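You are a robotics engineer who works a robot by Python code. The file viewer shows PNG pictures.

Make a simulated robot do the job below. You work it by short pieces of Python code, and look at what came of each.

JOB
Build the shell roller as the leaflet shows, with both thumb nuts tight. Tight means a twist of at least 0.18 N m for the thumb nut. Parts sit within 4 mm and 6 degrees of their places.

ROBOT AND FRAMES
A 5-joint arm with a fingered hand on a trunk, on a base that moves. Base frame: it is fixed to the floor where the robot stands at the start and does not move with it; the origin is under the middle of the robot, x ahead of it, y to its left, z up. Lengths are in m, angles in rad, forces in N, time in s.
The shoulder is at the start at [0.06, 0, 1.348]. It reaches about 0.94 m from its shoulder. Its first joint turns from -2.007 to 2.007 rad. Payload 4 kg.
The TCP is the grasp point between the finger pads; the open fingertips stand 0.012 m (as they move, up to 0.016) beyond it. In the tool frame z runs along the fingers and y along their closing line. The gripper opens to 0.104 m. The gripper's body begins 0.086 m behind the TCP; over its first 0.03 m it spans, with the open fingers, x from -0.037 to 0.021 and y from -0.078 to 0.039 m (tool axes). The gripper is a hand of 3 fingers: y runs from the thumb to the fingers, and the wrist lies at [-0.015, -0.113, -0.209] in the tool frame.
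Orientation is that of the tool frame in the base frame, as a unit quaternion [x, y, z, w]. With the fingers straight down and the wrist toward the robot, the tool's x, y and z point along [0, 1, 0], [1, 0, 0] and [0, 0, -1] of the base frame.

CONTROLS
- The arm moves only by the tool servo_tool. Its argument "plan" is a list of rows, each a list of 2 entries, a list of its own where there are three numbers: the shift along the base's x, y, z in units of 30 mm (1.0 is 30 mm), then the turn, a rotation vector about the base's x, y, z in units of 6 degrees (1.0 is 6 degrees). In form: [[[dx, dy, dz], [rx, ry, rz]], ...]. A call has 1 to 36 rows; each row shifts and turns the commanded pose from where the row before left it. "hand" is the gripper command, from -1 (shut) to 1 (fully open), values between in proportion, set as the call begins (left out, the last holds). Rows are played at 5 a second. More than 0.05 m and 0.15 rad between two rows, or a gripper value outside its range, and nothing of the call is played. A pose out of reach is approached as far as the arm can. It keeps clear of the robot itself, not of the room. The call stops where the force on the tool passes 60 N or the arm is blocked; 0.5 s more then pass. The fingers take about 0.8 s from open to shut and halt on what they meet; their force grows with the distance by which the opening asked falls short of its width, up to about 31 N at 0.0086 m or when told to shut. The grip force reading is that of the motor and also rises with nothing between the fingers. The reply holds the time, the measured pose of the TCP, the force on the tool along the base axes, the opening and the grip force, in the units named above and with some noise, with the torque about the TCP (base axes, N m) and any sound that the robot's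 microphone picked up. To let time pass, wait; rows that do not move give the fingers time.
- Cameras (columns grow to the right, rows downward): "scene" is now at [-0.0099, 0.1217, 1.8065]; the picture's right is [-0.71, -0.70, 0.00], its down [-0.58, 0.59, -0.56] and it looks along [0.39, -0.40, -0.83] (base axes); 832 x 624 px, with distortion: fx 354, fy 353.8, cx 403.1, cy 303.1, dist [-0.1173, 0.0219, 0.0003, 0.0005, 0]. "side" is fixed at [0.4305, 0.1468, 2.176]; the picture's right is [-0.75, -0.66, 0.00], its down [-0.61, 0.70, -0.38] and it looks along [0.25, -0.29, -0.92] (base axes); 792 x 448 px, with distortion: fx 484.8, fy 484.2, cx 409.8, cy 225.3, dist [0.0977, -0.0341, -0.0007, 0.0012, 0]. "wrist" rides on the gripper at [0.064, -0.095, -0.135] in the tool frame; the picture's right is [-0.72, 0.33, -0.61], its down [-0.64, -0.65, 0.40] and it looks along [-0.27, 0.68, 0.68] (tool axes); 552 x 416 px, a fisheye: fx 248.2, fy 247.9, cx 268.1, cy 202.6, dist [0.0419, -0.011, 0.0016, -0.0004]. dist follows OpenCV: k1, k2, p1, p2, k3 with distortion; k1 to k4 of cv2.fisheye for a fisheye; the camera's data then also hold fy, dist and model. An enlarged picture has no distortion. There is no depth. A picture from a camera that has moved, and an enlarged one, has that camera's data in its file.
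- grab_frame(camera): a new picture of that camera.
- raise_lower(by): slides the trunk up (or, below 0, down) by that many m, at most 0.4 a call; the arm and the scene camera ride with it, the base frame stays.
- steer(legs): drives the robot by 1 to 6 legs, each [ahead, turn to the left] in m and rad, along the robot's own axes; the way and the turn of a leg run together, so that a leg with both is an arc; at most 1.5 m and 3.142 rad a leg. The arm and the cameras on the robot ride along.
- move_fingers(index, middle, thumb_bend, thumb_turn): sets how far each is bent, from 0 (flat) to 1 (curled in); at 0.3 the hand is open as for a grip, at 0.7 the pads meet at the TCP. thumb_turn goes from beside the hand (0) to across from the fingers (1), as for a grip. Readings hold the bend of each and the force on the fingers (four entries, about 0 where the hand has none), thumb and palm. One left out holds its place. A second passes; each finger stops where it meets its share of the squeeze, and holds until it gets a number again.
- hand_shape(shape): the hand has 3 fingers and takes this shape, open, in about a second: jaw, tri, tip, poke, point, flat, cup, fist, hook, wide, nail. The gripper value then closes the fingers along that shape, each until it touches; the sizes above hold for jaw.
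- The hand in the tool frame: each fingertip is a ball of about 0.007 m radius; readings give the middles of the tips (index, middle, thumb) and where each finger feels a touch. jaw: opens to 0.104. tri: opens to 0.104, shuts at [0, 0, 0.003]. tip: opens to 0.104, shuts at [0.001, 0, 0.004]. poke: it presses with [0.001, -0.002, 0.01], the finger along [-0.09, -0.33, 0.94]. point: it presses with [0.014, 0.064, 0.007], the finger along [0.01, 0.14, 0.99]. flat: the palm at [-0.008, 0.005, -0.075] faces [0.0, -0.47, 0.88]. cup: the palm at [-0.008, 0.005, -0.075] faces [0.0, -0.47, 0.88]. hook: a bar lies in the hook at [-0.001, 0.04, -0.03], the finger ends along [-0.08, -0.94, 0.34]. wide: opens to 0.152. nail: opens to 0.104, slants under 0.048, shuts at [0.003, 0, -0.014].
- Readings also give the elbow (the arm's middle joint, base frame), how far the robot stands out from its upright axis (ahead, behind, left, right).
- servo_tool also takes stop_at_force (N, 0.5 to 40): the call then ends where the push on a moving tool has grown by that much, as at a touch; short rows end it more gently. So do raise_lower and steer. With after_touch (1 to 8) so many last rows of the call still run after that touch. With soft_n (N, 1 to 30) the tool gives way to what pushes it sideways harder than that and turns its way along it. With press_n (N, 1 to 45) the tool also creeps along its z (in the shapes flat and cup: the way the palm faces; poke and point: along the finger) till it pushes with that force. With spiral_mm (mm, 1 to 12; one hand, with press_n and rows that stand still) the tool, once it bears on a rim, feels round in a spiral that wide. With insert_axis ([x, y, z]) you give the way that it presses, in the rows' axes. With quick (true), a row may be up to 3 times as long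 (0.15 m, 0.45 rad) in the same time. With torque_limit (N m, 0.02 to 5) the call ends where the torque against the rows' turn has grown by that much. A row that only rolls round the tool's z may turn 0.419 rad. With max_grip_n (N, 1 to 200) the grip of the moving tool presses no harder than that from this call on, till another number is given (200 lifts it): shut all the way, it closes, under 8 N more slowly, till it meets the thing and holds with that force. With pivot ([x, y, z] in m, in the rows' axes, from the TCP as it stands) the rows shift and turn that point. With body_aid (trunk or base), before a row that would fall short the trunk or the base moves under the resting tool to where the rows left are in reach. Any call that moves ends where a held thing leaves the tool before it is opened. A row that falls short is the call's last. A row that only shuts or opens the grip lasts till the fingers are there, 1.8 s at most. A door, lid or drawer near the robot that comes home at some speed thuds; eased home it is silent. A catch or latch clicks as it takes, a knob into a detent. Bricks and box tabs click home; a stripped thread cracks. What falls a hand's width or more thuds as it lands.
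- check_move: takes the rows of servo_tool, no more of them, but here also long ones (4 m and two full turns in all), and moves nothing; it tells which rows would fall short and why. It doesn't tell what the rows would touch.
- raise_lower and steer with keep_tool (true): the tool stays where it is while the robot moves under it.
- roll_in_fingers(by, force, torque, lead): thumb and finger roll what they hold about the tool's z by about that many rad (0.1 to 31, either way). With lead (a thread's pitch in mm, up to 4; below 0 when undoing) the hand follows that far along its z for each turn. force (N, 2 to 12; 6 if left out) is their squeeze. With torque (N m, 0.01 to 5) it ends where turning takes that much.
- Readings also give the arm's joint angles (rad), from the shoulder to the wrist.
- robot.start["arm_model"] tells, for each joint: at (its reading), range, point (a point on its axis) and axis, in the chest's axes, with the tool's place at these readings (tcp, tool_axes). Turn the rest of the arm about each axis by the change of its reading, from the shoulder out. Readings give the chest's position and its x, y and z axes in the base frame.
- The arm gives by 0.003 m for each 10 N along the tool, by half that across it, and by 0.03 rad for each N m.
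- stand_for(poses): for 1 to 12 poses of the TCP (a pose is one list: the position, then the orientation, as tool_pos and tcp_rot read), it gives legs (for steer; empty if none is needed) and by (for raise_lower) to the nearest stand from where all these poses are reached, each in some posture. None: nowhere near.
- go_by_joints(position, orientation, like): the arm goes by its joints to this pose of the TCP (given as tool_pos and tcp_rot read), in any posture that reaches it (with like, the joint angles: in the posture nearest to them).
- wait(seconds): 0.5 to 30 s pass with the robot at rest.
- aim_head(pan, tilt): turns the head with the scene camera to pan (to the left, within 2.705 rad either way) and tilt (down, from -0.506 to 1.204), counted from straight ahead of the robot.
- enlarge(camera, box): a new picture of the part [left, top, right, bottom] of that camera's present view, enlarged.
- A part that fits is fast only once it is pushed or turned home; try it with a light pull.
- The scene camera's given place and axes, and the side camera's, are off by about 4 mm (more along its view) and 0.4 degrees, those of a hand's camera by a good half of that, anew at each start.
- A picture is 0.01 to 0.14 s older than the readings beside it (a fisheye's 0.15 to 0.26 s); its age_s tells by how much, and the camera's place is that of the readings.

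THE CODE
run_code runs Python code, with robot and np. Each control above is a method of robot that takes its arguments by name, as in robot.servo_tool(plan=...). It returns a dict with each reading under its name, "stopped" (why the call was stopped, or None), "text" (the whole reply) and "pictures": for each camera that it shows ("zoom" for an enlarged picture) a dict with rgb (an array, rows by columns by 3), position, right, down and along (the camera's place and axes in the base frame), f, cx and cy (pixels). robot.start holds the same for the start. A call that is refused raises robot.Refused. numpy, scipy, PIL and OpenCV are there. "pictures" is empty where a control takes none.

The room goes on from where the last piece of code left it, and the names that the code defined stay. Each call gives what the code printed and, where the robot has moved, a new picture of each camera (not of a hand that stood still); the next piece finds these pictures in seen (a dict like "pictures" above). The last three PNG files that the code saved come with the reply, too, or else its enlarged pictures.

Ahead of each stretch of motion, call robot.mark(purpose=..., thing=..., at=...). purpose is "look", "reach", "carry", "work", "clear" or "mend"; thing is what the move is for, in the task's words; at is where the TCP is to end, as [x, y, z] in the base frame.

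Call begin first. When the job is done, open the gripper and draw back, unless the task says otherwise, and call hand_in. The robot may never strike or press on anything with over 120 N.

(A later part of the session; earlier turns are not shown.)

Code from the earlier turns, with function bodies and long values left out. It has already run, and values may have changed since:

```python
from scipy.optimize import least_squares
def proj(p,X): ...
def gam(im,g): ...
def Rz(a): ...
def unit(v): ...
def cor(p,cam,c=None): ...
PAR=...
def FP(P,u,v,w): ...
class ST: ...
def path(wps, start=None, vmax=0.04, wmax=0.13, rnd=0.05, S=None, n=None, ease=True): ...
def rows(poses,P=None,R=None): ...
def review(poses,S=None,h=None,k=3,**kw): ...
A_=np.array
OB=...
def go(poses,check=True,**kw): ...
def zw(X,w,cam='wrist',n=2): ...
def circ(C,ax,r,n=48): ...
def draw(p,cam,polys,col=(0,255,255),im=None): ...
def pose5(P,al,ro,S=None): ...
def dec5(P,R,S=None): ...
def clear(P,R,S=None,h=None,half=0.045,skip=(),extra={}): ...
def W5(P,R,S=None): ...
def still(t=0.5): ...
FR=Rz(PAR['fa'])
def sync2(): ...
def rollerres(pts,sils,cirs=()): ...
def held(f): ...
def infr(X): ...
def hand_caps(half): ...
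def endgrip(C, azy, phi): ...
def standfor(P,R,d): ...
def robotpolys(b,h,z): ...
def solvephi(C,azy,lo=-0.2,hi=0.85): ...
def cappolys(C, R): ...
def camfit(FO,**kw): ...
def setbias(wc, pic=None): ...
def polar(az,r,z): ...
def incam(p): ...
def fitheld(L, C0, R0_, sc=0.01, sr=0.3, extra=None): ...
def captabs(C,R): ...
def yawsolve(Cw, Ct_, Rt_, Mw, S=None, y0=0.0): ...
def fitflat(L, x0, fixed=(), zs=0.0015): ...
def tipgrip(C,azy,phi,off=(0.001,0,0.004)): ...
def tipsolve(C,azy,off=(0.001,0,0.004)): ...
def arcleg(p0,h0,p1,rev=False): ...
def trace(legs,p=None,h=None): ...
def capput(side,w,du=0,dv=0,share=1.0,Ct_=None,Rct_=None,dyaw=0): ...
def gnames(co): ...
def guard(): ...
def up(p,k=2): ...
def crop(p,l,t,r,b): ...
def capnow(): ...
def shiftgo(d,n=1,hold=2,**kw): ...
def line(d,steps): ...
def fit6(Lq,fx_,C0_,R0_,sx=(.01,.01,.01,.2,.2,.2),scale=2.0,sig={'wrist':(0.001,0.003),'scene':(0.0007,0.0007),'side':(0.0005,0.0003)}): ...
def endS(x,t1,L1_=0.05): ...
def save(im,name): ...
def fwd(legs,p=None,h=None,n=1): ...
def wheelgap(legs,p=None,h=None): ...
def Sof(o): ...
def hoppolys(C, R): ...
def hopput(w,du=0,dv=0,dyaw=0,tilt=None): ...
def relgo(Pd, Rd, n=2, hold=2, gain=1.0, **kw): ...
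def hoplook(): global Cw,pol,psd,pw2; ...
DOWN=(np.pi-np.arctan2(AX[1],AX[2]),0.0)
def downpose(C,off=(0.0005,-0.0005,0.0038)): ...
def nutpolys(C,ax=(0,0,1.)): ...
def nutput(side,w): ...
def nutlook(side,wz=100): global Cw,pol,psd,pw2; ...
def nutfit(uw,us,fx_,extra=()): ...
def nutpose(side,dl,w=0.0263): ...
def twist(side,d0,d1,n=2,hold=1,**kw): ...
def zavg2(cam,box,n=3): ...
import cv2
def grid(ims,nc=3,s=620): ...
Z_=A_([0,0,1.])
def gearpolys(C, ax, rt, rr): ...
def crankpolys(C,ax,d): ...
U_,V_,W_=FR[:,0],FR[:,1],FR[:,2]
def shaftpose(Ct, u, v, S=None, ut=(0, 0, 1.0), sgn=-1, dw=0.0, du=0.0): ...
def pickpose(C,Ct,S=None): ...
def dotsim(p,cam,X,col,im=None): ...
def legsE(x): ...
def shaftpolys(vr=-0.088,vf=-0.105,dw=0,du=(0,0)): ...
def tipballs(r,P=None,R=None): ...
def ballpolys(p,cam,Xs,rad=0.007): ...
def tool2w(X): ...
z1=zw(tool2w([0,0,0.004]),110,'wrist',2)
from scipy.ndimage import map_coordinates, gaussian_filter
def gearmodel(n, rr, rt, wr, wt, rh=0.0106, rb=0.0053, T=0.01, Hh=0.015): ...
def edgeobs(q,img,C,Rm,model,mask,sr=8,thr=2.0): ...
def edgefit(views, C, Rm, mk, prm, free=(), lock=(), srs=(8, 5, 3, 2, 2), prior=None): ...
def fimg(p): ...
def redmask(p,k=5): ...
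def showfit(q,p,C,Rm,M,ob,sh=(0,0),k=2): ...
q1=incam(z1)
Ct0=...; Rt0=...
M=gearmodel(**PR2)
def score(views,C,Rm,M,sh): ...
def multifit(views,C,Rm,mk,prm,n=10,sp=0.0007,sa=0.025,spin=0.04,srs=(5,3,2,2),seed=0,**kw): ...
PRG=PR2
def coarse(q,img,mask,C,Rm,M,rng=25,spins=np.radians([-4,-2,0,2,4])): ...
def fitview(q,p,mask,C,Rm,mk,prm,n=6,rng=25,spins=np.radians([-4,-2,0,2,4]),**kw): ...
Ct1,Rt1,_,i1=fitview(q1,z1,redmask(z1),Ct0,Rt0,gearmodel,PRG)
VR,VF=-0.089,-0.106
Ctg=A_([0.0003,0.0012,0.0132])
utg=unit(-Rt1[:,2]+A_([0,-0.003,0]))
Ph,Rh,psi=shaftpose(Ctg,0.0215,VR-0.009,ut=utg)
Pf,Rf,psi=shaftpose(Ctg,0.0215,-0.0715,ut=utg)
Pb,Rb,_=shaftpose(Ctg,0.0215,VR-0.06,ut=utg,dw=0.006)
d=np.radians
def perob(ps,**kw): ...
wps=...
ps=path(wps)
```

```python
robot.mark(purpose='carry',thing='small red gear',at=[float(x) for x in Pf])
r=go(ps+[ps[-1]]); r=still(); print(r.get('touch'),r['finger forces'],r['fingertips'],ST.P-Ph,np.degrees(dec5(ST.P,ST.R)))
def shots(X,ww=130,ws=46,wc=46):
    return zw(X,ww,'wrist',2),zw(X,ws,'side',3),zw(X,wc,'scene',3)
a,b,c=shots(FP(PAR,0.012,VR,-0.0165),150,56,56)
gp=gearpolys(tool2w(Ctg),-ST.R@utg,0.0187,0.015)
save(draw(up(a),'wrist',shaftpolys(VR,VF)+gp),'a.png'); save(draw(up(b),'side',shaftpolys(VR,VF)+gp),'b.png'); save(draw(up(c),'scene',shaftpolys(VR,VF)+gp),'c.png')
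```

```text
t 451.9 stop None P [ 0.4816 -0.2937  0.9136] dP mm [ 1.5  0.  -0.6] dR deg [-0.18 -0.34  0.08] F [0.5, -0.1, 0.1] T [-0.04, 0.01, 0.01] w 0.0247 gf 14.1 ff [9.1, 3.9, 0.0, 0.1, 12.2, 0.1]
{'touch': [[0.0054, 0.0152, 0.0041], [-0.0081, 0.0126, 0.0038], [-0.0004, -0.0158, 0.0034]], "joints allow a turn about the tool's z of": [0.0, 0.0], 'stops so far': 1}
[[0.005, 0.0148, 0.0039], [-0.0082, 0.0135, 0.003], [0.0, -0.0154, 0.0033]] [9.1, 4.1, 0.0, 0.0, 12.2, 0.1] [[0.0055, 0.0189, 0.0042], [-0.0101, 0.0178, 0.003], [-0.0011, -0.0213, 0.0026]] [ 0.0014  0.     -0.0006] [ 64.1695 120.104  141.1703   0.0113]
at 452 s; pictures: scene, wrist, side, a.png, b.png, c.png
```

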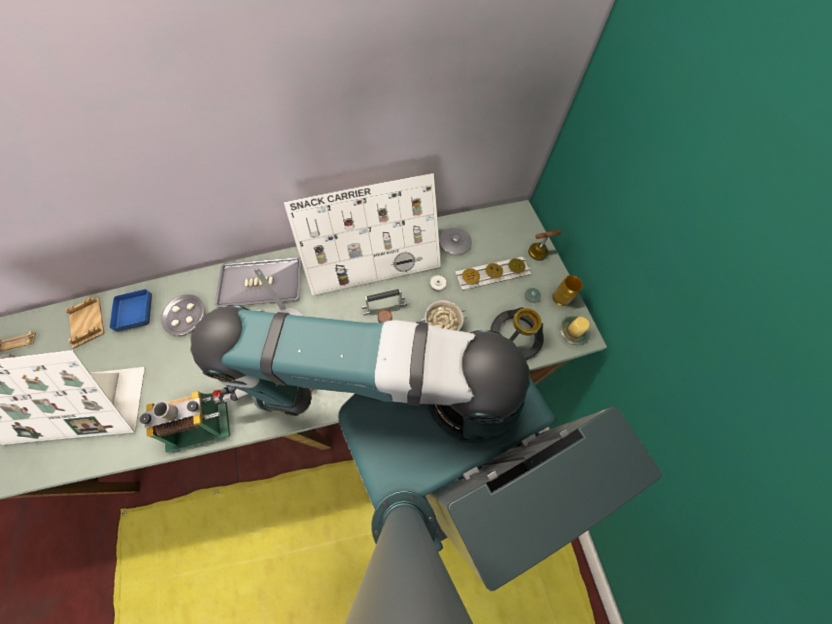

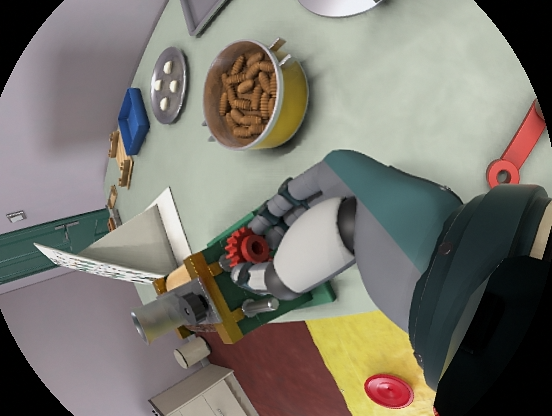

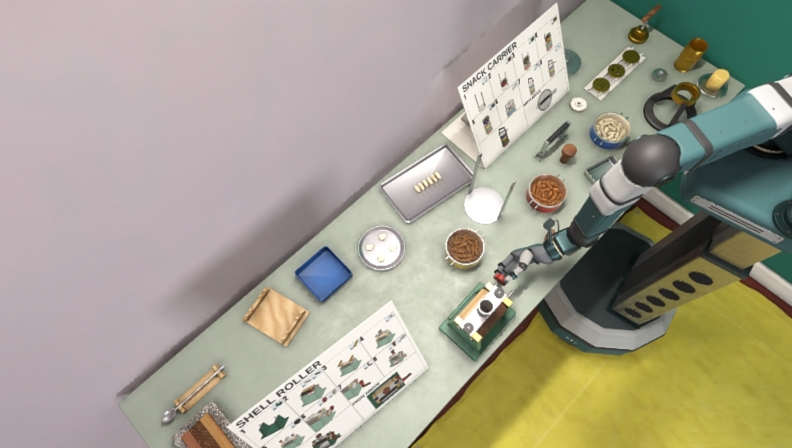

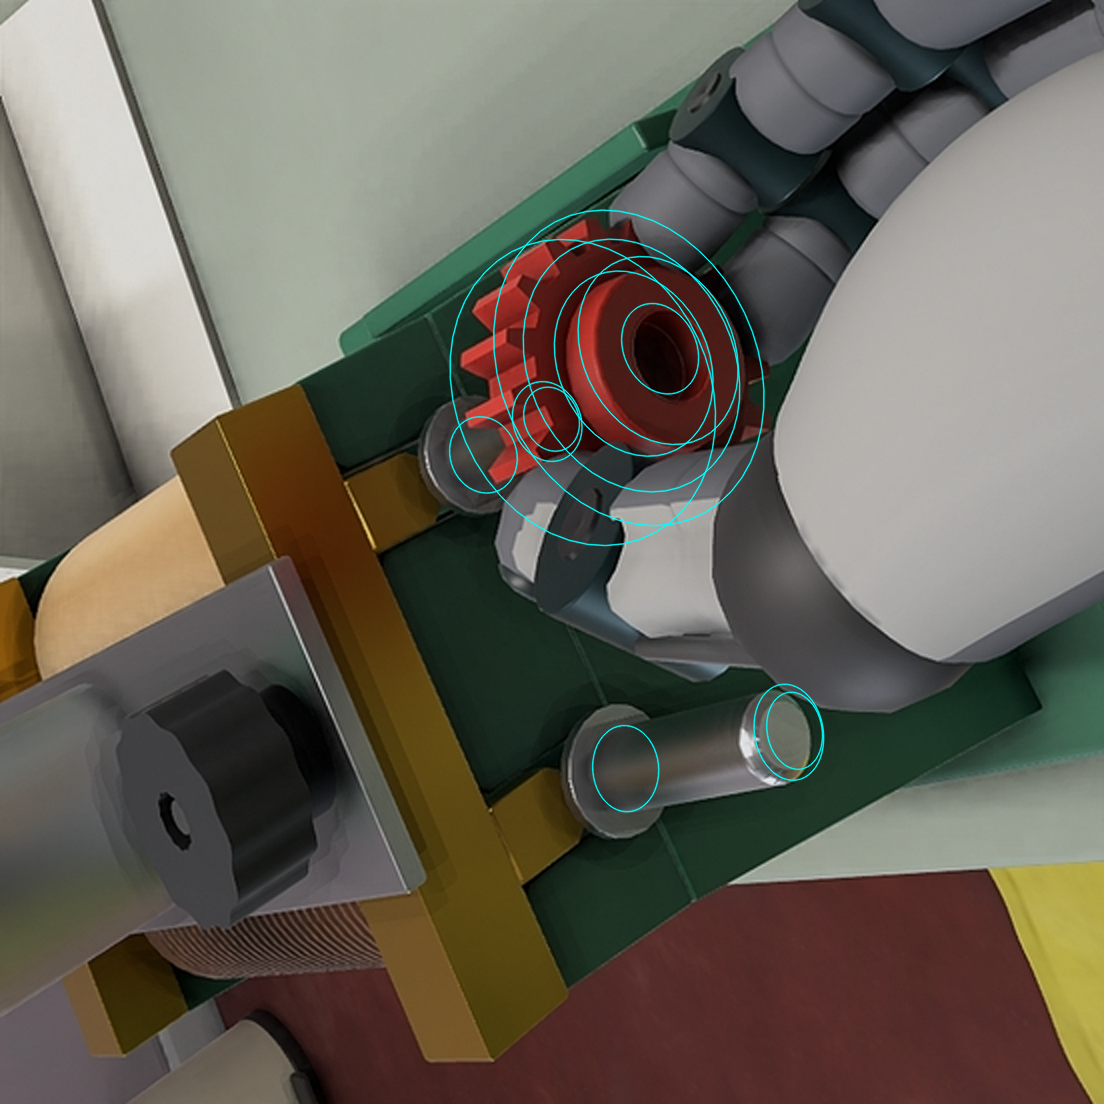

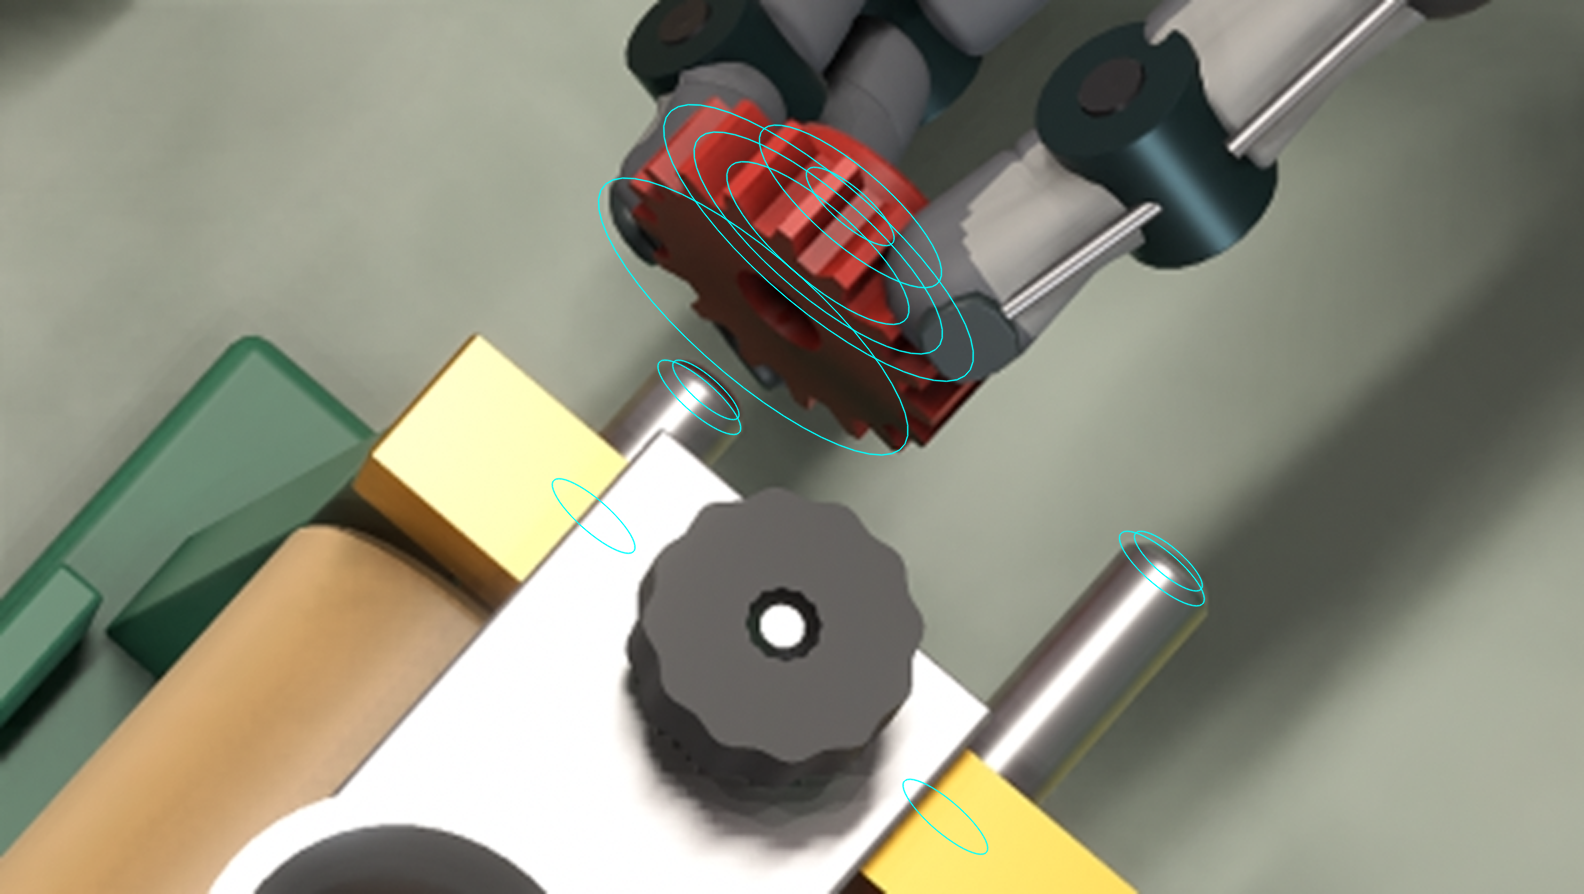

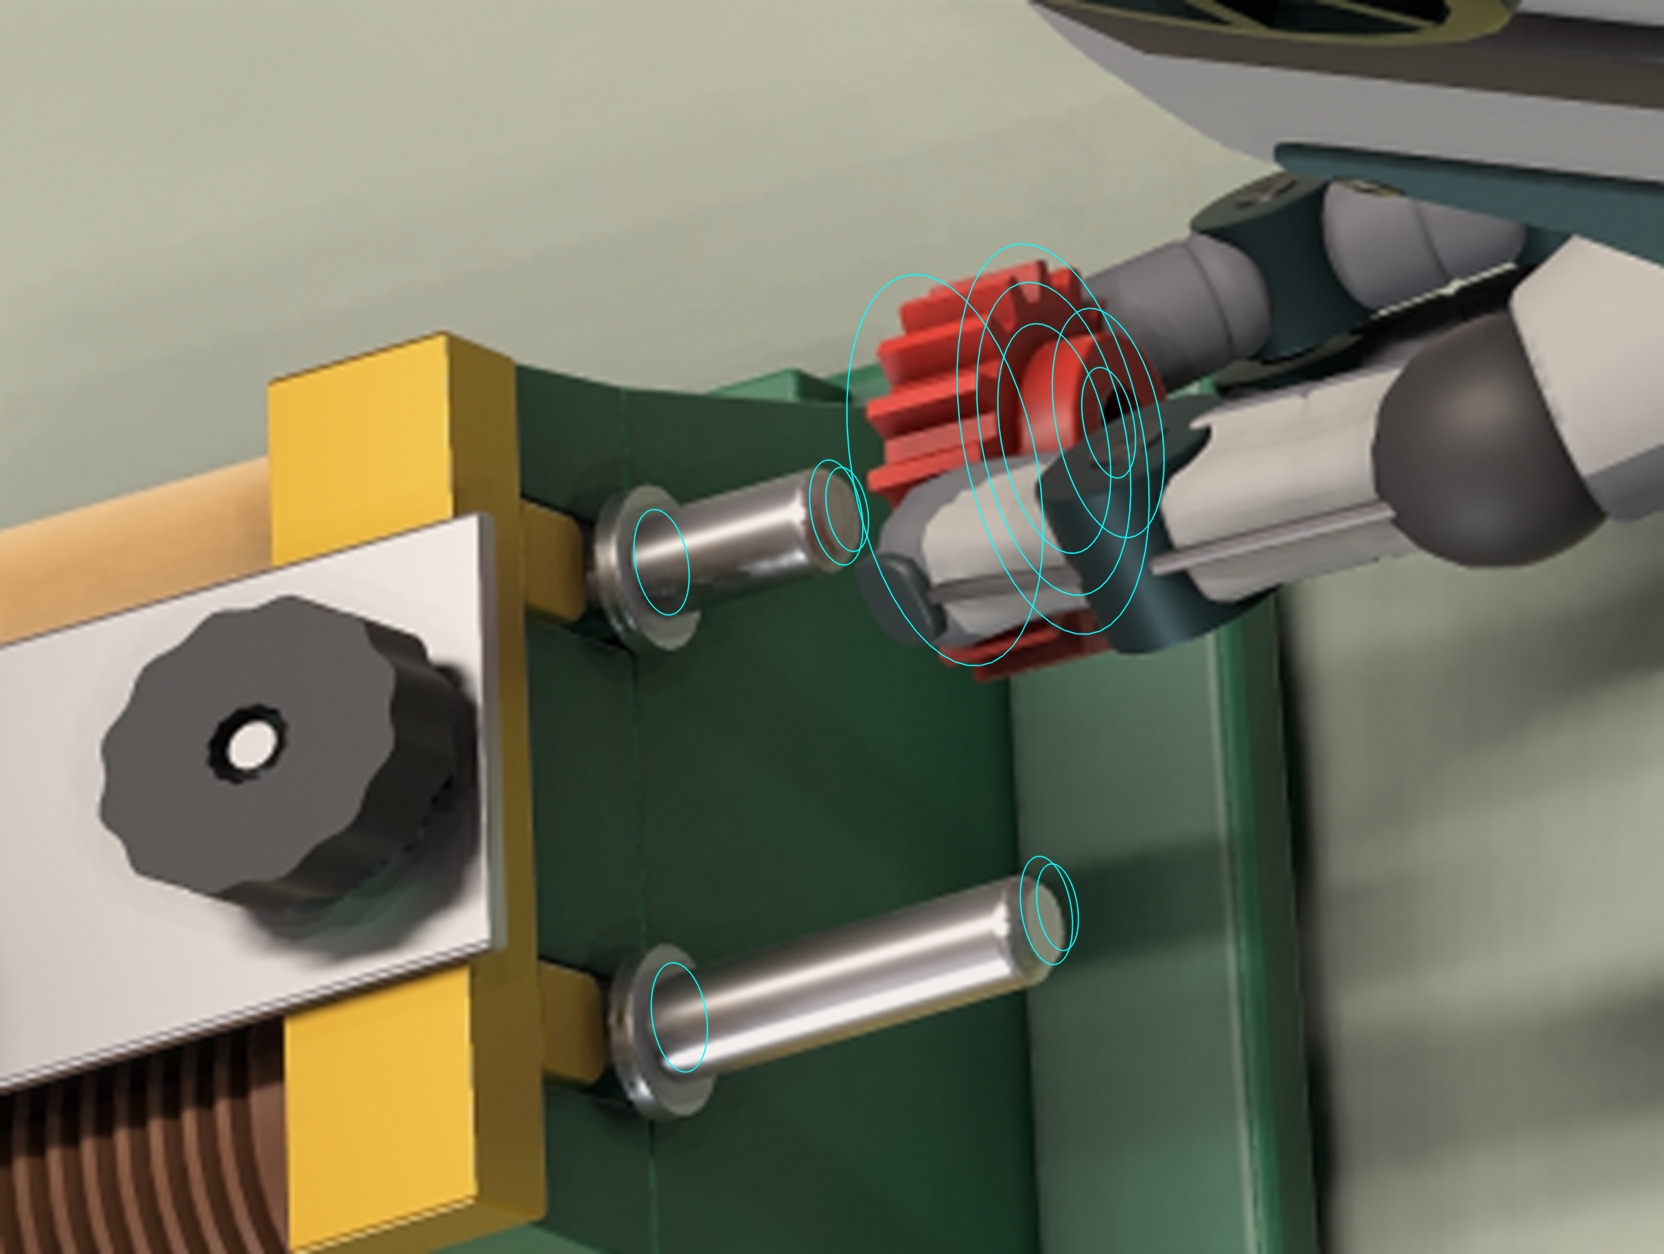

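```python
SH=dict(vr=-0.089,vf=-0.1052,cr=-0.0715,cf=-0.0712,rc=0.0078,ur=0.0215,uf=-0.0215,wr=-0.0165,wf=-0.0165)
def shaftedges(q,s,which='rf'):
    pts=[];tan=[];tag=[]
    for k in which:
        u,w,ve,vc=s['u'+k],s['w'+k],s['v'+k],s['c'+k]; C=FP(PAR,u,ve,w); d=unit(q['position']-C); n=unit(np.cross(d,V_)); e=unit(np.cross(V_,n)); e*=np.sign(e@d); front=d@V_<0
        for sg in(-1,1):
            for f in np.linspace(0.15,0.9,14): pts.append(FP(PAR,u,vc+(ve-vc)*f,w)+sg*0.005*n); tan.append(V_); tag.append(k+'s')
        for t in np.linspace(0,2*np.pi,28,endpoint=False):
            rad=np.cos(t)*e+np.sin(t)*n; tg=np.cross(V_,rad)
            if front or np.cos(t)>0.2: pts.append(C+0.004*rad); tan.append(tg); tag.append(k+'e')
            if front and (np.cos(t)>-0.3): pts.append(FP(PAR,u,vc,w)+s['rc']*rad); tan.append(tg); tag.append(k+'c')
    return A_(pts),A_(tan),np.array(tag)
def normsearch(img,uv,t,sr,thr=2.0):
    nn=np.c_[-t[:,1],t[:,0]]; s=np.arange(-sr,sr+0.01,0.25); g=0
    for k in(-1.5,0,1.5):
        Pp=uv[:,None,:]+nn[:,None,:]*s[None,:,None]+k*t[:,None,:]
        g=g+np.stack([map_coordinates(img[...,c],[Pp[...,1],Pp[...,0]],order=1,mode='nearest') for c in range(3)],-1)/3
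    g=np.linalg.norm(np.gradient(g,0.25,axis=1),axis=2); j=(np.minimum(g,12)*np.exp(-0.5*(s/(0.9*sr))**2)+0.02*g).argmax(1)
    return uv+nn*s[j][:,None],nn,(j>1)&(j<len(s)-2)&(g[np.arange(len(j)),j]>thr)
def fitshafts(VW,s,sh0,free=(),srs=(4,3,2,2),which='rf'):
    # VW: (camera, picture, mask of what hides the shafts)
    s=dict(s); sh=A_(sh0).astype(float).copy(); imgs=[fimg(p) for q,p,h in VW]
    for sr in srs:
        ob=[]
        for k,(q,p,hid) in enumerate(VW):
            X,T_,tag=shaftedges(q,s,which); uv=proj(q,X)+sh[k]; t=proj(q,X+0.0002*T_)+sh[k]-uv; t/=np.linalg.norm(t,axis=1)[:,None]
            m,nn,ok=normsearch(imgs[k],uv,t,sr); ok&=map_coordinates(hid.astype(float),[uv[:,1],uv[:,0]],order=0,mode='constant',cval=1)==0; ob.append((ok,m,nn))
        def res(x):
            s2=dict(s); s2.update({n_:s[n_]+x[i]*1e-3 for i,n_ in enumerate(free)}); d_=sh+x[len(free):].reshape(-1,2)
            return np.concatenate([((proj(q,shaftedges(q,s2,which)[0])+d_[k]-ob[k][1])*ob[k][2]).sum(1)[ob[k][0]] for k,(q,p,h) in enumerate(VW)]+[x[:len(free)]*0.5])
        so=least_squares(res,np.zeros(len(free)+2*len(VW)),loss='soft_l1',f_scale=0.4); s.update({n_:s[n_]+so.x[i]*1e-3 for i,n_ in enumerate(free)}); sh=sh+so.x[len(free):].reshape(-1,2)
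    return s,sh,ob,float(np.median(np.abs(so.fun)))
def polymask(p,polys):
    m=np.zeros(p['rgb'].shape[:2],np.uint8)
    for pl in polys: cv2.fillPoly(m,[(A_(pl)/2).astype(np.int32)],1)
    return m
def shq(q,d): q2=dict(q); q2['cx']=q['cx']+d[0]; q2['cy']=q['cy']+d[1]; return q2
qa,qb,qc=cor(a,'wrist'),cor(b,'side'),cor(c,'scene')
VW=[(qa,a,polymask(a,[[(462,380),(455,430),(490,500),(500,600),(720,690),(900,715),(900,200),(480,200)]])),(qb,b,polymask(b,[[(600,430),(660,425),(1000,705),(975,745),(1140,880),(400,890),(400,600)]])),(qc,c,polymask(c,[[(868,200),(862,600),(950,700),(1300,700),(1300,200)]]))]
s_,sh,ob,med=fitshafts(VW,SH,[(-3,0.5),(1,1.5),(-1.5,5)],free=('vr','vf','cr','cf','rc','uf','wf')); print({k:round(float(v),4) for k,v in s_.items()},sh.round(1),med)
ims=[]
for k,(q,p,h) in enumerate(VW):
    im=gam(up(p)['rgb'],0.7).copy(); uv=(proj(q,shaftedges(q,s_)[0])+sh[k]+0.5)*2-0.5
    for (u,v),o in zip(uv,ob[k][0]): cv2.circle(im,(int(u*16),int(v*16)),28,(0,255,255) if o else (255,0,255),-1,cv2.LINE_AA,4)
    ims.append(im)
save(ims[0][300:900,350:950],'a.png'); save(ims[1][250:850,520:1300],'b.png'); save(ims[2][420:1160,520:1150],'c.png')
```

```text
{'vr': -0.0882, 'vf': -0.1044, 'cr': -0.071, 'cf': -0.0706, 'rc': 0.0077, 'ur': 0.0215, 'uf': -0.022, 'wr': -0.0165, 'wf': -0.0167} [[-1.5 -0.8]
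 [ 3.5 -1.9]
 [ 1.8  2.1]] 0.16522255541057584
at 452 s; pictures: a.png, b.png, c.png
```

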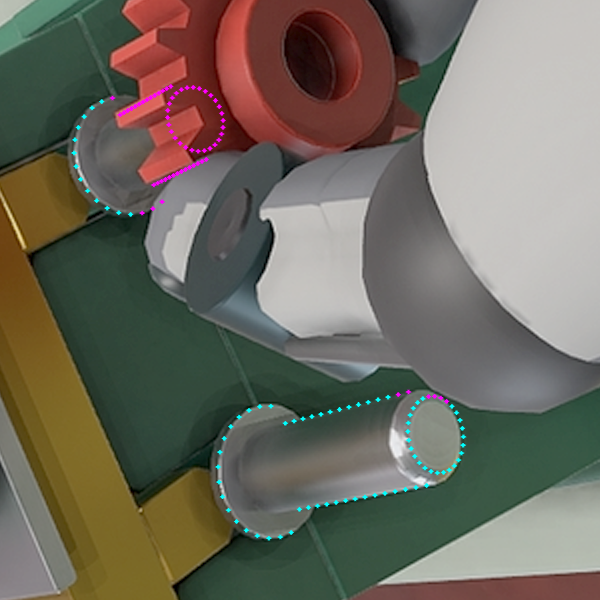

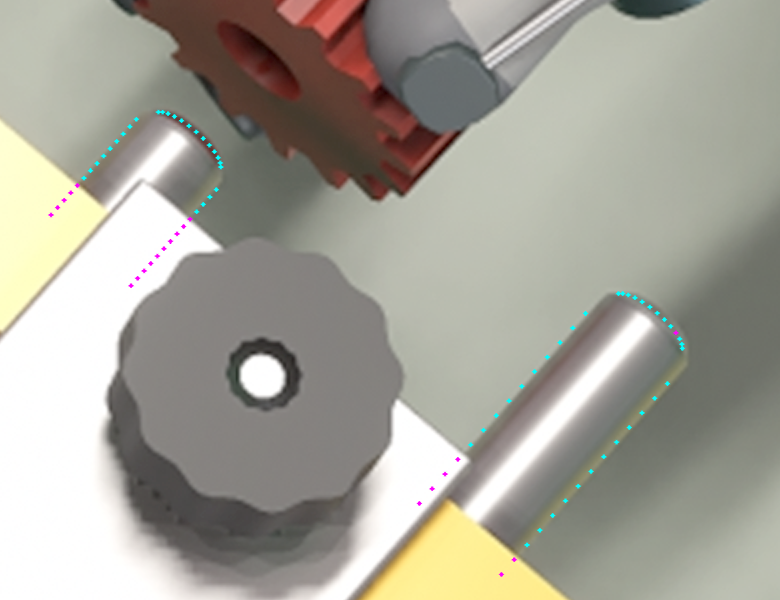

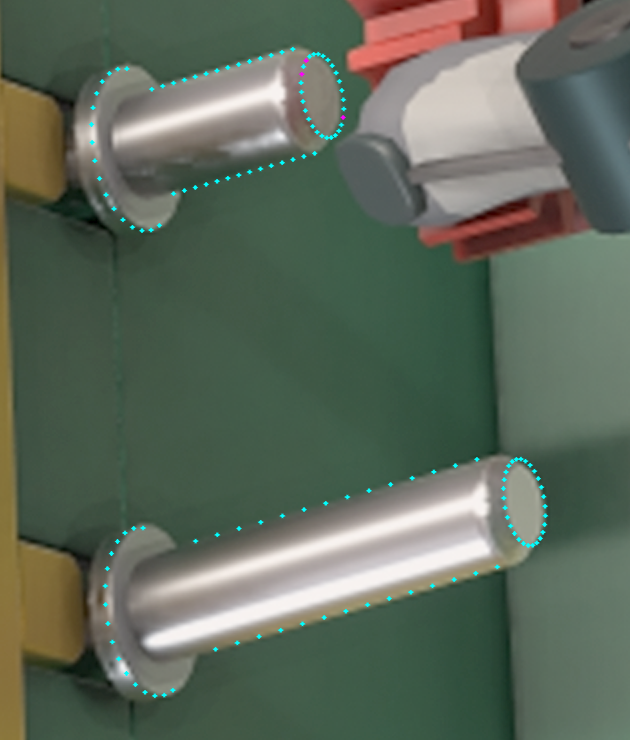

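```python
SH=s_
Cw0=tool2w(Ctg); Rw0=ST.R@Rt1
Ca,Ra,_,ia=fitview(shq(qa,sh[0]),a,redmask(a),Cw0,Rw0,gearmodel,PRG,n=8,spins=np.radians([-6,-3,0,3,6]))
print('wrist only',infr(Ca),np.degrees(FR.T@-Ra[:,2]),ia['n'],ia['med'])
vw=[(shq(q,sh[k]),fimg(p),redmask(p),0.3) for k,(q,p,h) in enumerate(VW)]
Cj,Rj,_,ij=multifit(vw,Ca,Ra,gearmodel,PRG,n=8,sp=0.0005,sa=0.02,spin=0.01,srs=(6,4,3,2,2))
print('joint',infr(Cj),np.degrees(FR.T@-Rj[:,2]),ij['n'],ij['med'],ij['sh'])
print('in tool',ST.R.T@(Cj-ST.P),np.degrees(ST.R.T@-Rj[:,2]))
M=gearmodel(**PRG)
ims=[showfit(vw[k][0],VW[k][1],Cj,Rj,M,ij['vs'][k],ij['sh'][k]) for k in range(3)]
save(grid([ims[0][150:600,400:850],ims[1][50:500,570:1020],ims[2][220:720,780:1280]]),'a.png')
```

```text
scores [154, 154, 154, 154, 154, 153]
wrist only [ 0.0217 -0.0985 -0.0179] [ 1.4501 57.2773 -0.11  ] [203] 0.24
scores [378, 378, 375, 372, 369, 329]
joint [ 0.0216 -0.0991 -0.0174] [ 1.496  57.2761  0.1361] [202, 141, 158] 0.24 [[-0.0, -0.3], [0.8, -1.3], [-0.2, 0.3]]
in tool [-0.0009  0.0007  0.012 ] [-0.1041  0.0351 57.2957]
at 452 s; pictures: a.png
```

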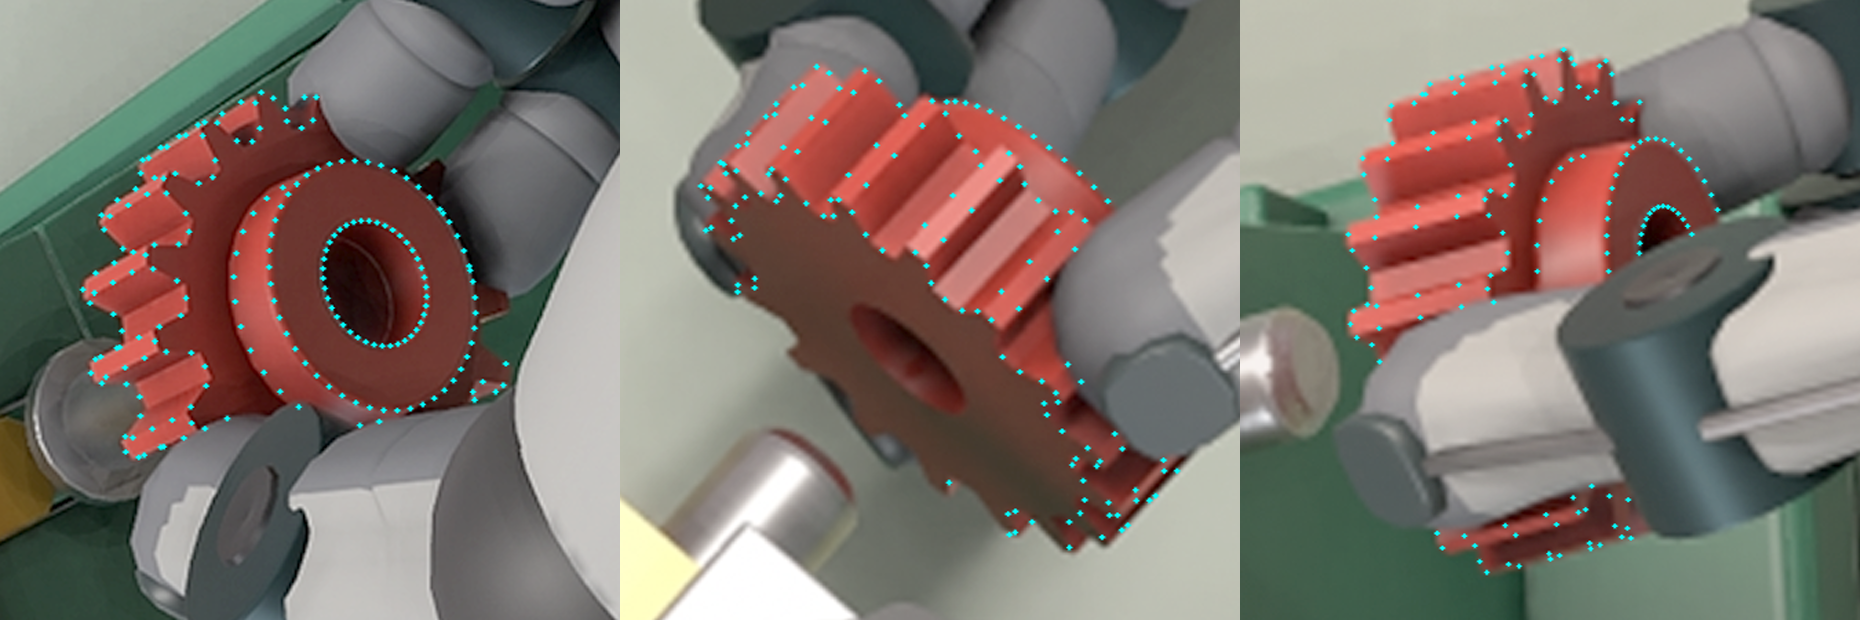

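```python
_gm0=gearmodel
def gearmodel(n,rr,rt,wr,wt,rh=0.0106,rb=0.0053,T=0.010,Hh=0.015):
    p,t,ins=_gm0(int(n),rr,rt,wr,wt,rh,rb,T,Hh); a_=np.linspace(0,2*np.pi,32,endpoint=False)
    return np.r_[p,np.c_[rb*np.cos(a_),rb*np.sin(a_),0*a_]],np.r_[t,np.c_[-np.sin(a_),np.cos(a_),0*a_]],ins
def redmask(p,k=5):
    a=p['rgb'].astype(int); m=((a[...,0]>1.22*a[...,1])&(a[...,0]-a[...,1]>12)&(a[...,1]<1.45*a[...,2]+6)).astype(np.uint8); return cv2.dilate(cv2.erode(m,np.ones((2,2),np.uint8)),np.ones((k+1,k+1),np.uint8))
vw=[(shq(q,sh[k]),fimg(p),redmask(p),0.3) for k,(q,p,h) in enumerate(VW)]
Cj,Rj,_,ij=multifit(vw,Cj,Rj,gearmodel,PRG,n=4,sp=0.0003,sa=0.01,spin=0.01,srs=(4,3,2,2))
print('joint',infr(Cj),np.degrees(FR.T@-Rj[:,2]),ij['n'],ij['med'],ij['sh'])
Ctg=ST.R.T@(Cj-ST.P); Rtg=ST.R.T@Rj; utg=-Rtg[:,2]; SH0=sh.copy()
Pd,Rd,psi=shaftpose(Ctg,0.0215,SH['vr']-0.003,ut=utg); print(Pd-ST.P,np.degrees(psi))
r=relgo(Pd,Rd,n=3,hold=1); r=still(); print(ST.P-Pd,r.get('touch'),r['finger forces'])
a,b,c=shots(FP(PAR,0.012,VR,-0.0165),150,56,56)
save(grid([up(a)['rgb'][150:900,300:1050],up(b)['rgb'][50:800,520:1270],up(c)['rgb'][250:1150,500:1400]]),'a.png')
```

```text
scores [438, 438, 436, 435]
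joint [ 0.0216 -0.0991 -0.0174] [ 1.5325 57.2753  0.0125] [219, 196, 162] 0.23 [[-0.1, -0.2], [1.1, -1.5], [-0.2, 0.3]]
[0.0004 0.0079 0.001 ] -54.744405652871436
t 453.2 stop None P [ 0.4816 -0.285   0.9144] dP mm [ 1.   0.9 -0.8] dR deg [-0.39 -0.08  0.05] F [-0.1, 1.0, -0.1] T [-0.02, 0.02, -0.01] w 0.0246 gf 14.1 ff [8.7, 3.9, 0.0, 0.0, 12.2, 0.0]
{'touch': [[0.006, 0.0158, 0.0035], [-0.0079, 0.0121, 0.003], [0.0008, -0.0157, 0.0032]], "joints allow a turn about the tool's z of": [0.0, 0.0], 'stops so far': 1}
[-0.0002  0.0006 -0.0002] [[0.0055, 0.016, 0.0039], [-0.0081, 0.0131, 0.0035], [0.0011, -0.0154, 0.0029]] [8.7, 3.8, 0.0, 0.1, 12.1, 0.1]
at 454 s; pictures: scene, wrist, side, a.png
```

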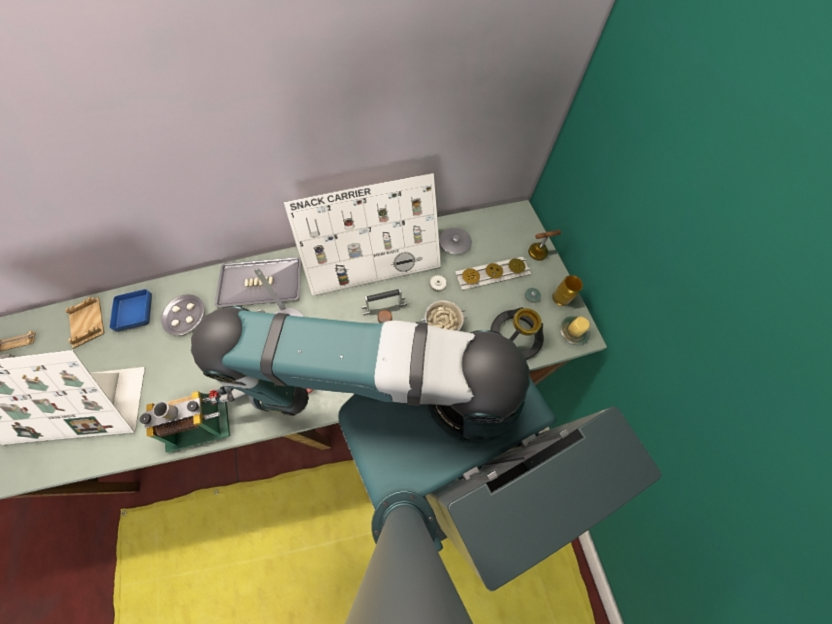

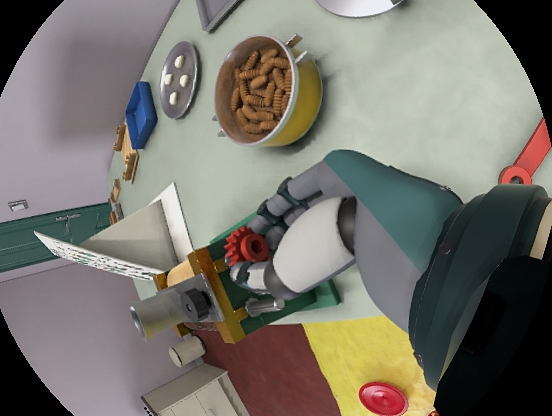

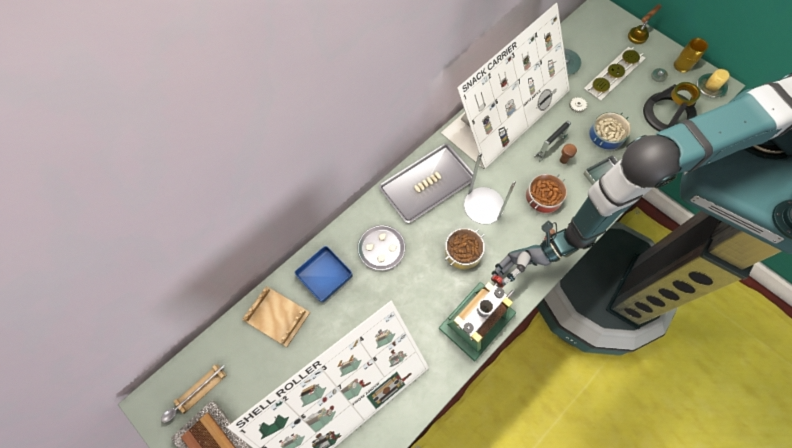

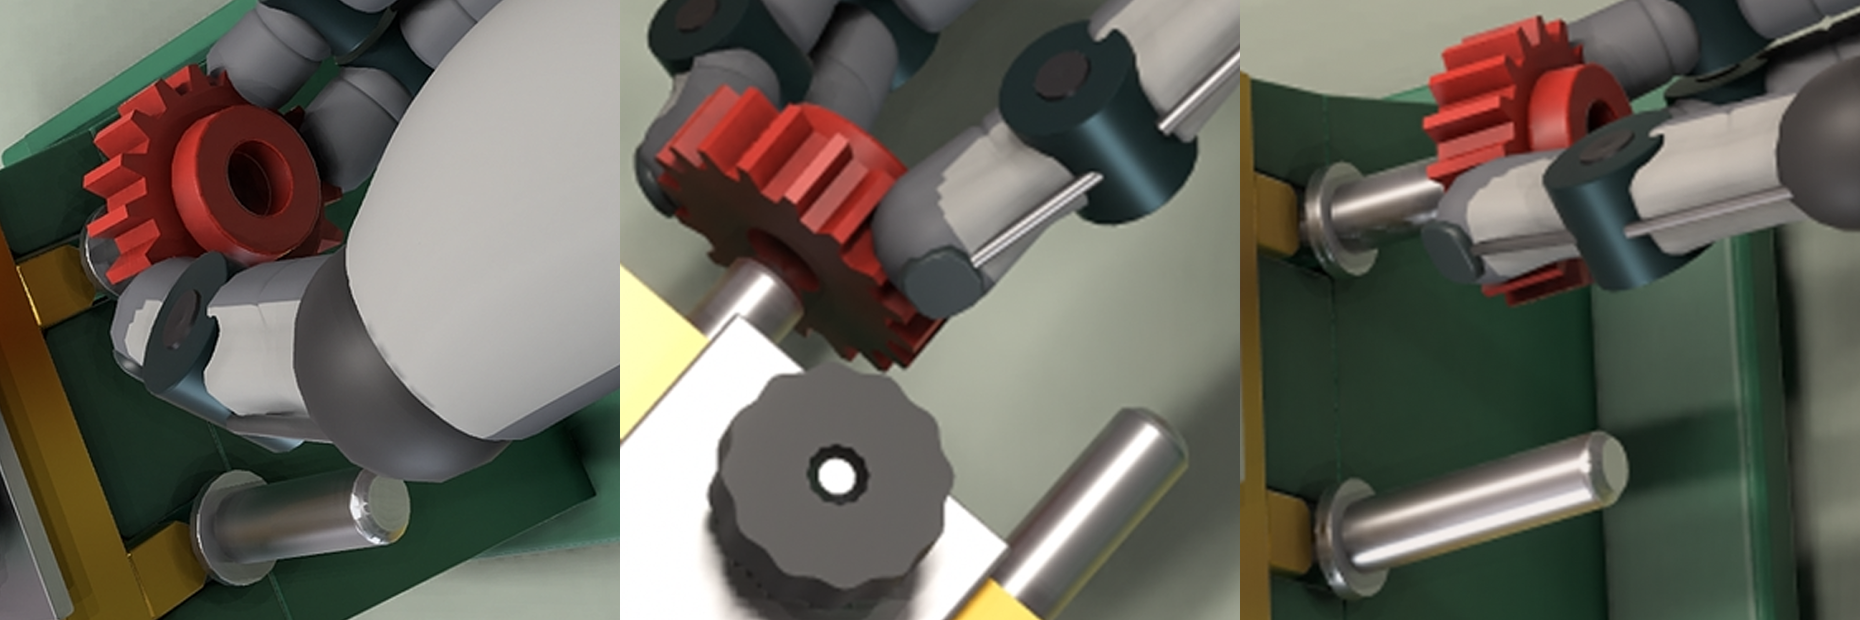

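```python
def hull(p,q,X,grow=0):
    m=np.zeros(p['rgb'].shape[:2],np.uint8); cv2.fillConvexPoly(m,cv2.convexHull(proj(q,X).round().astype(np.int32)),1)
    return cv2.dilate(m,np.ones((2*grow+1,2*grow+1),np.uint8)) if grow else m
def boxpts(u0,u1,v0,v1,w0,w1): return A_([FP(PAR,u,v,w) for u in(u0,u1) for v in(v0,v1) for w in(w0,w1)])
def hidemask(p,q,cam,held,extra=()):
    m=hull(p,q,held,3)
    th=A_(ST.r['fingertips'][2]); X=np.vstack([circ(tool2w(x),q['along'],r_,12) for x,r_ in[(th,0.011),(th+[0,-0.012,-0.02],0.012),(A_([0,-0.05,-0.045]),0.015)]]); m|=hull(p,q,X,2)
    if cam=='side': m|=hull(p,q,boxpts(-0.0205,0.0205,-0.0728,0,0.012,0.0155),2)|hull(p,q,boxpts(-0.04,0.04,-0.069,-0.05,0,0.012),2)|hull(p,q,circ(FP(PAR,0,-0.061,0.031),Z_,0.0135),2)
    for X in extra: m|=hull(p,q,X,2)
    return m
def measure(pics,Ct,Rt,mk,prm,maskf,heldf,sh0,u,which='rf',extra=(),n=4,show_=True,cams=('wrist','side','scene')):
    Cw,Rw=tool2w(Ct),ST.R@Rt; qs=[cor(p,cm) for p,cm in zip(pics,cams)]
    VW=[(q,p,hidemask(p,shq(q,d_),cm,heldf(Cw,Rw),extra)) for q,p,cm,d_ in zip(qs,pics,cams,sh0)]
    _,sh,ob,med=fitshafts(VW,SH,sh0,srs=(5,4,3,2,2),which=which)
    Ca,Ra,_,ia=fitview(shq(qs[0],sh[0]),pics[0],maskf(pics[0]),Cw,Rw,mk,prm,n=3,rng=12,spins=np.radians([-3,-1.5,0,1.5,3]))
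    vw=[(shq(q,sh[k]),fimg(p),maskf(p),0.3) for k,(q,p,h) in enumerate(VW)]
    Cj,Rj,_,ij=multifit(vw,Ca,Ra,mk,prm,n=n,sp=0.0004,sa=0.012,spin=0.01,srs=(5,3,2,2))
    k='r' if u>0 else 'f'; f=infr(Cj)
    print('shifts',sh.round(1).tolist(),'med %.2f'%med,[int(o[0].sum()) for o in ob],'| wrist only',infr(Ca).round(4))
    print('offset du,dw mm',np.round([(f[0]-SH['u'+k])*1e3,(f[2]-SH['w'+k])*1e3],2),'v %.4f'%f[1],'tilt u,w deg',np.degrees(FR.T@-Rj[:,2])[[0,2]].round(2),ij['n'],ij['med'],ij['sh'])
    if show_:
        M=mk(**prm); ims=[]
        for k,(q,p,h) in enumerate(VW):
            im=showfit(vw[k][0],p,Cj,Rj,M,ij['vs'][k],ij['sh'][k]); uv=(proj(q,shaftedges(q,SH,which)[0])+sh[k]+0.5)*2-0.5
            for (x,y),o in zip(uv,ob[k][0]):
                if o: cv2.circle(im,(int(x*16),int(y*16)),28,(255,255,0),-1,cv2.LINE_AA,4)
            cx,cy=(proj(q,FP(PAR,0,-0.088,-0.0165))*2).astype(int); s=min(450,im.shape[0]//2); x0=np.clip(cx-s,0,im.shape[1]-2*s); y0=np.clip(cy-s,0,im.shape[0]-2*s); ims.append(im[y0:y0+2*s,x0:x0+2*s])
        save(grid(ims,3,660),'a.png')
    return ST.R.T@(Cj-ST.P),ST.R.T@Rj,sh
gearhull=lambda rt: (lambda C,R: np.r_[circ(C,R[:,2],rt,24),circ(C+0.01*R[:,2],R[:,2],rt,24),circ(C+0.015*R[:,2],R[:,2],0.0105,24)])
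Ctg,Rtg,sh=measure((a,b,c),Ctg,Rtg,gearmodel,PRG,redmask,gearhull(0.0187),SH0,0.0215); print(Ctg,np.degrees(-Rtg[:,2]))
```

```text
scores [164, 164, 163]
scores [424, 424, 423, 417]
shifts [[-4.0, -3.3], [3.4, -0.9], [1.7, 2.2]] med 0.04 [5, 39, 106] | wrist only [ 0.022  -0.0904 -0.0163]
offset du,dw mm [0.84 0.4 ] v -0.0907 tilt u,w deg [-0.81  0.03] [221, 175, 162] 0.21 [[0.0, 1.1], [-0.1, -2.2], [0.0, 0.1]]
[0.0004 0.0009 0.0119] [-0.7292 -0.6235 57.2877]
at 454 s; pictures: a.png
```

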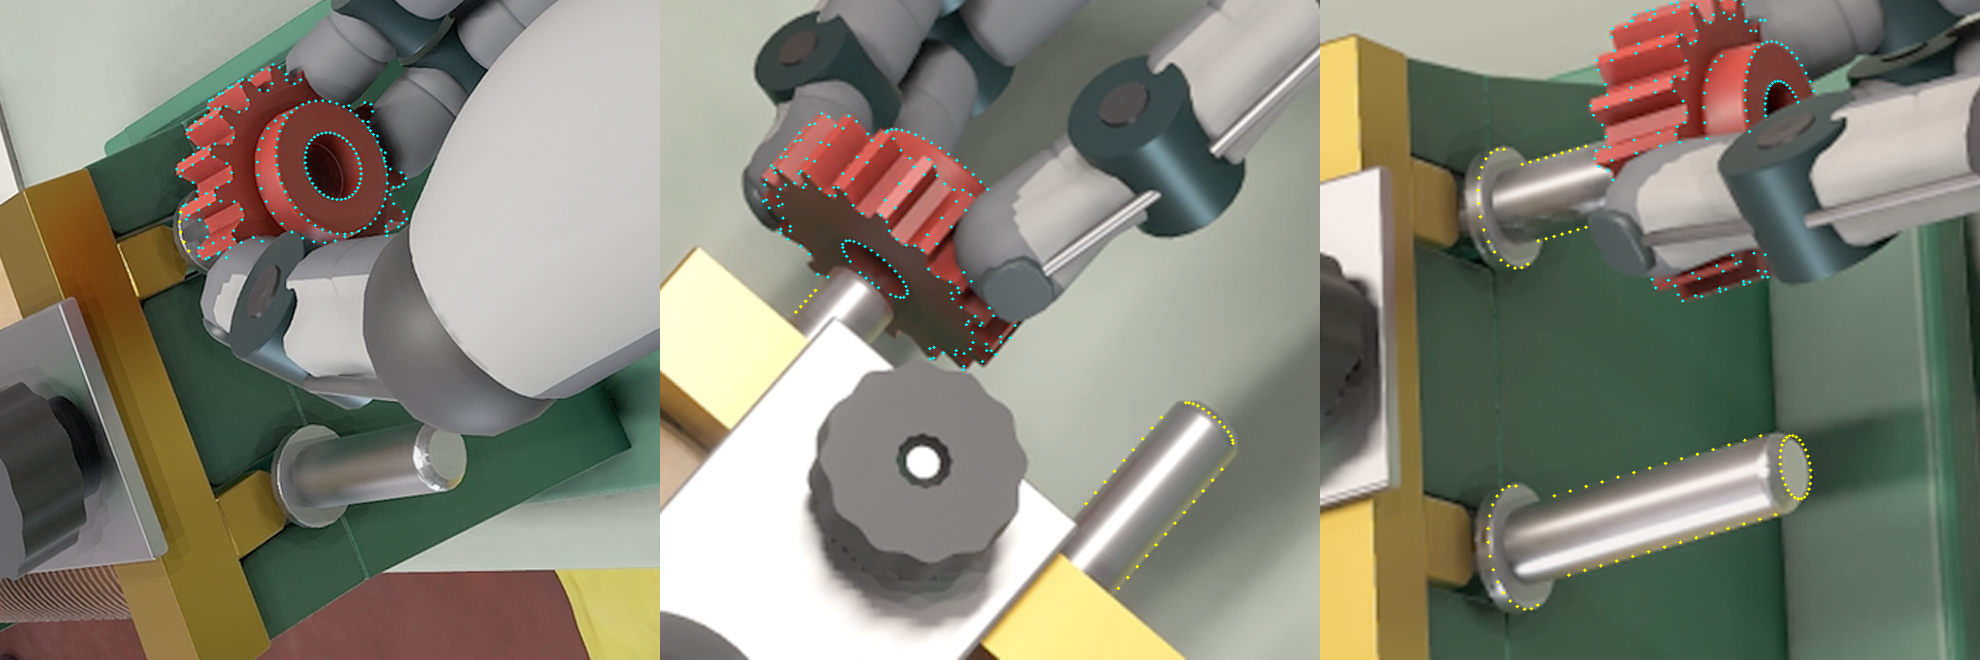

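```python
def slidepath(Ct,ut,u,v0,vs,du=0.0,dw=0.0,sgn=-1):
    # commanded poses: the present command plus the change from the measured pose to each wanted pose
    m5=W5(ST.P,ST.R); c5=W5(ST.cP,ST.cR); out=[]
    for v in vs:
        Pd,Rd,_=shaftpose(Ct,u,v,ut=ut,du=du,dw=dw,sgn=sgn); d5=W5(Pd,Rd); X=ST.cP+Pd-ST.P; out.append((X,pose5(X,c5[1]+d5[1]-m5[1],c5[2]+d5[2]-m5[2])))
    return out
robot.mark(purpose='work',thing='small red gear',at=[float(x) for x in Pf])
utg=unit(-Rtg[:,2]+A_([0,0,1.]))
ps=slidepath(Ctg,utg,0.0215,-0.0907,list(np.arange(-0.0897,-0.084,0.0012))+list(np.arange(-0.083,-0.0685,0.002)),du=0.0002,dw=0.0001)
r=go(ps,stop_at_force=3.5); print(infr(tool2w(Ctg)),r.get('touch'),r['finger forces'],[ (k,v) for k,v in r.items() if 'sound' in k or 'heard' in k])
a,b,c=shots(FP(PAR,0.012,VR,-0.0165),150,56,56)
save(grid([up(a)['rgb'][150:900,300:1050],up(b)['rgb'][50:800,520:1270],up(c)['rgb'][250:1150,500:1400]]),'a.png')
```

```text
t 456.6 stop None P [ 0.4818 -0.2668  0.9143] dP mm [ 1.1 -2.6 -0.6] dR deg [-0.16 -0.05 -0.17] F [-0.5, -1.7, 1.0] T [0.0, 0.0, -0.01] w 0.0246 gf 14.2 ff [8.7, 3.2, 0.0, 0.0, 12.6, 0.0]
{'touch': [[0.006, 0.0147, 0.0036], [-0.0083, 0.0137, 0.0029], [0.0011, -0.015, 0.0031]], "joints allow a turn about the tool's z of": [0.0, 0.0], 'stops so far': 1}
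[ 0.0218 -0.0723 -0.0162] [[0.006, 0.0147, 0.0036], [-0.0083, 0.0137, 0.0029], [0.0011, -0.015, 0.0031]] [8.7, 3.2, 0.0, 0.0, 12.6, 0.0] []
at 457 s; pictures: scene, wrist, side, a.png
```

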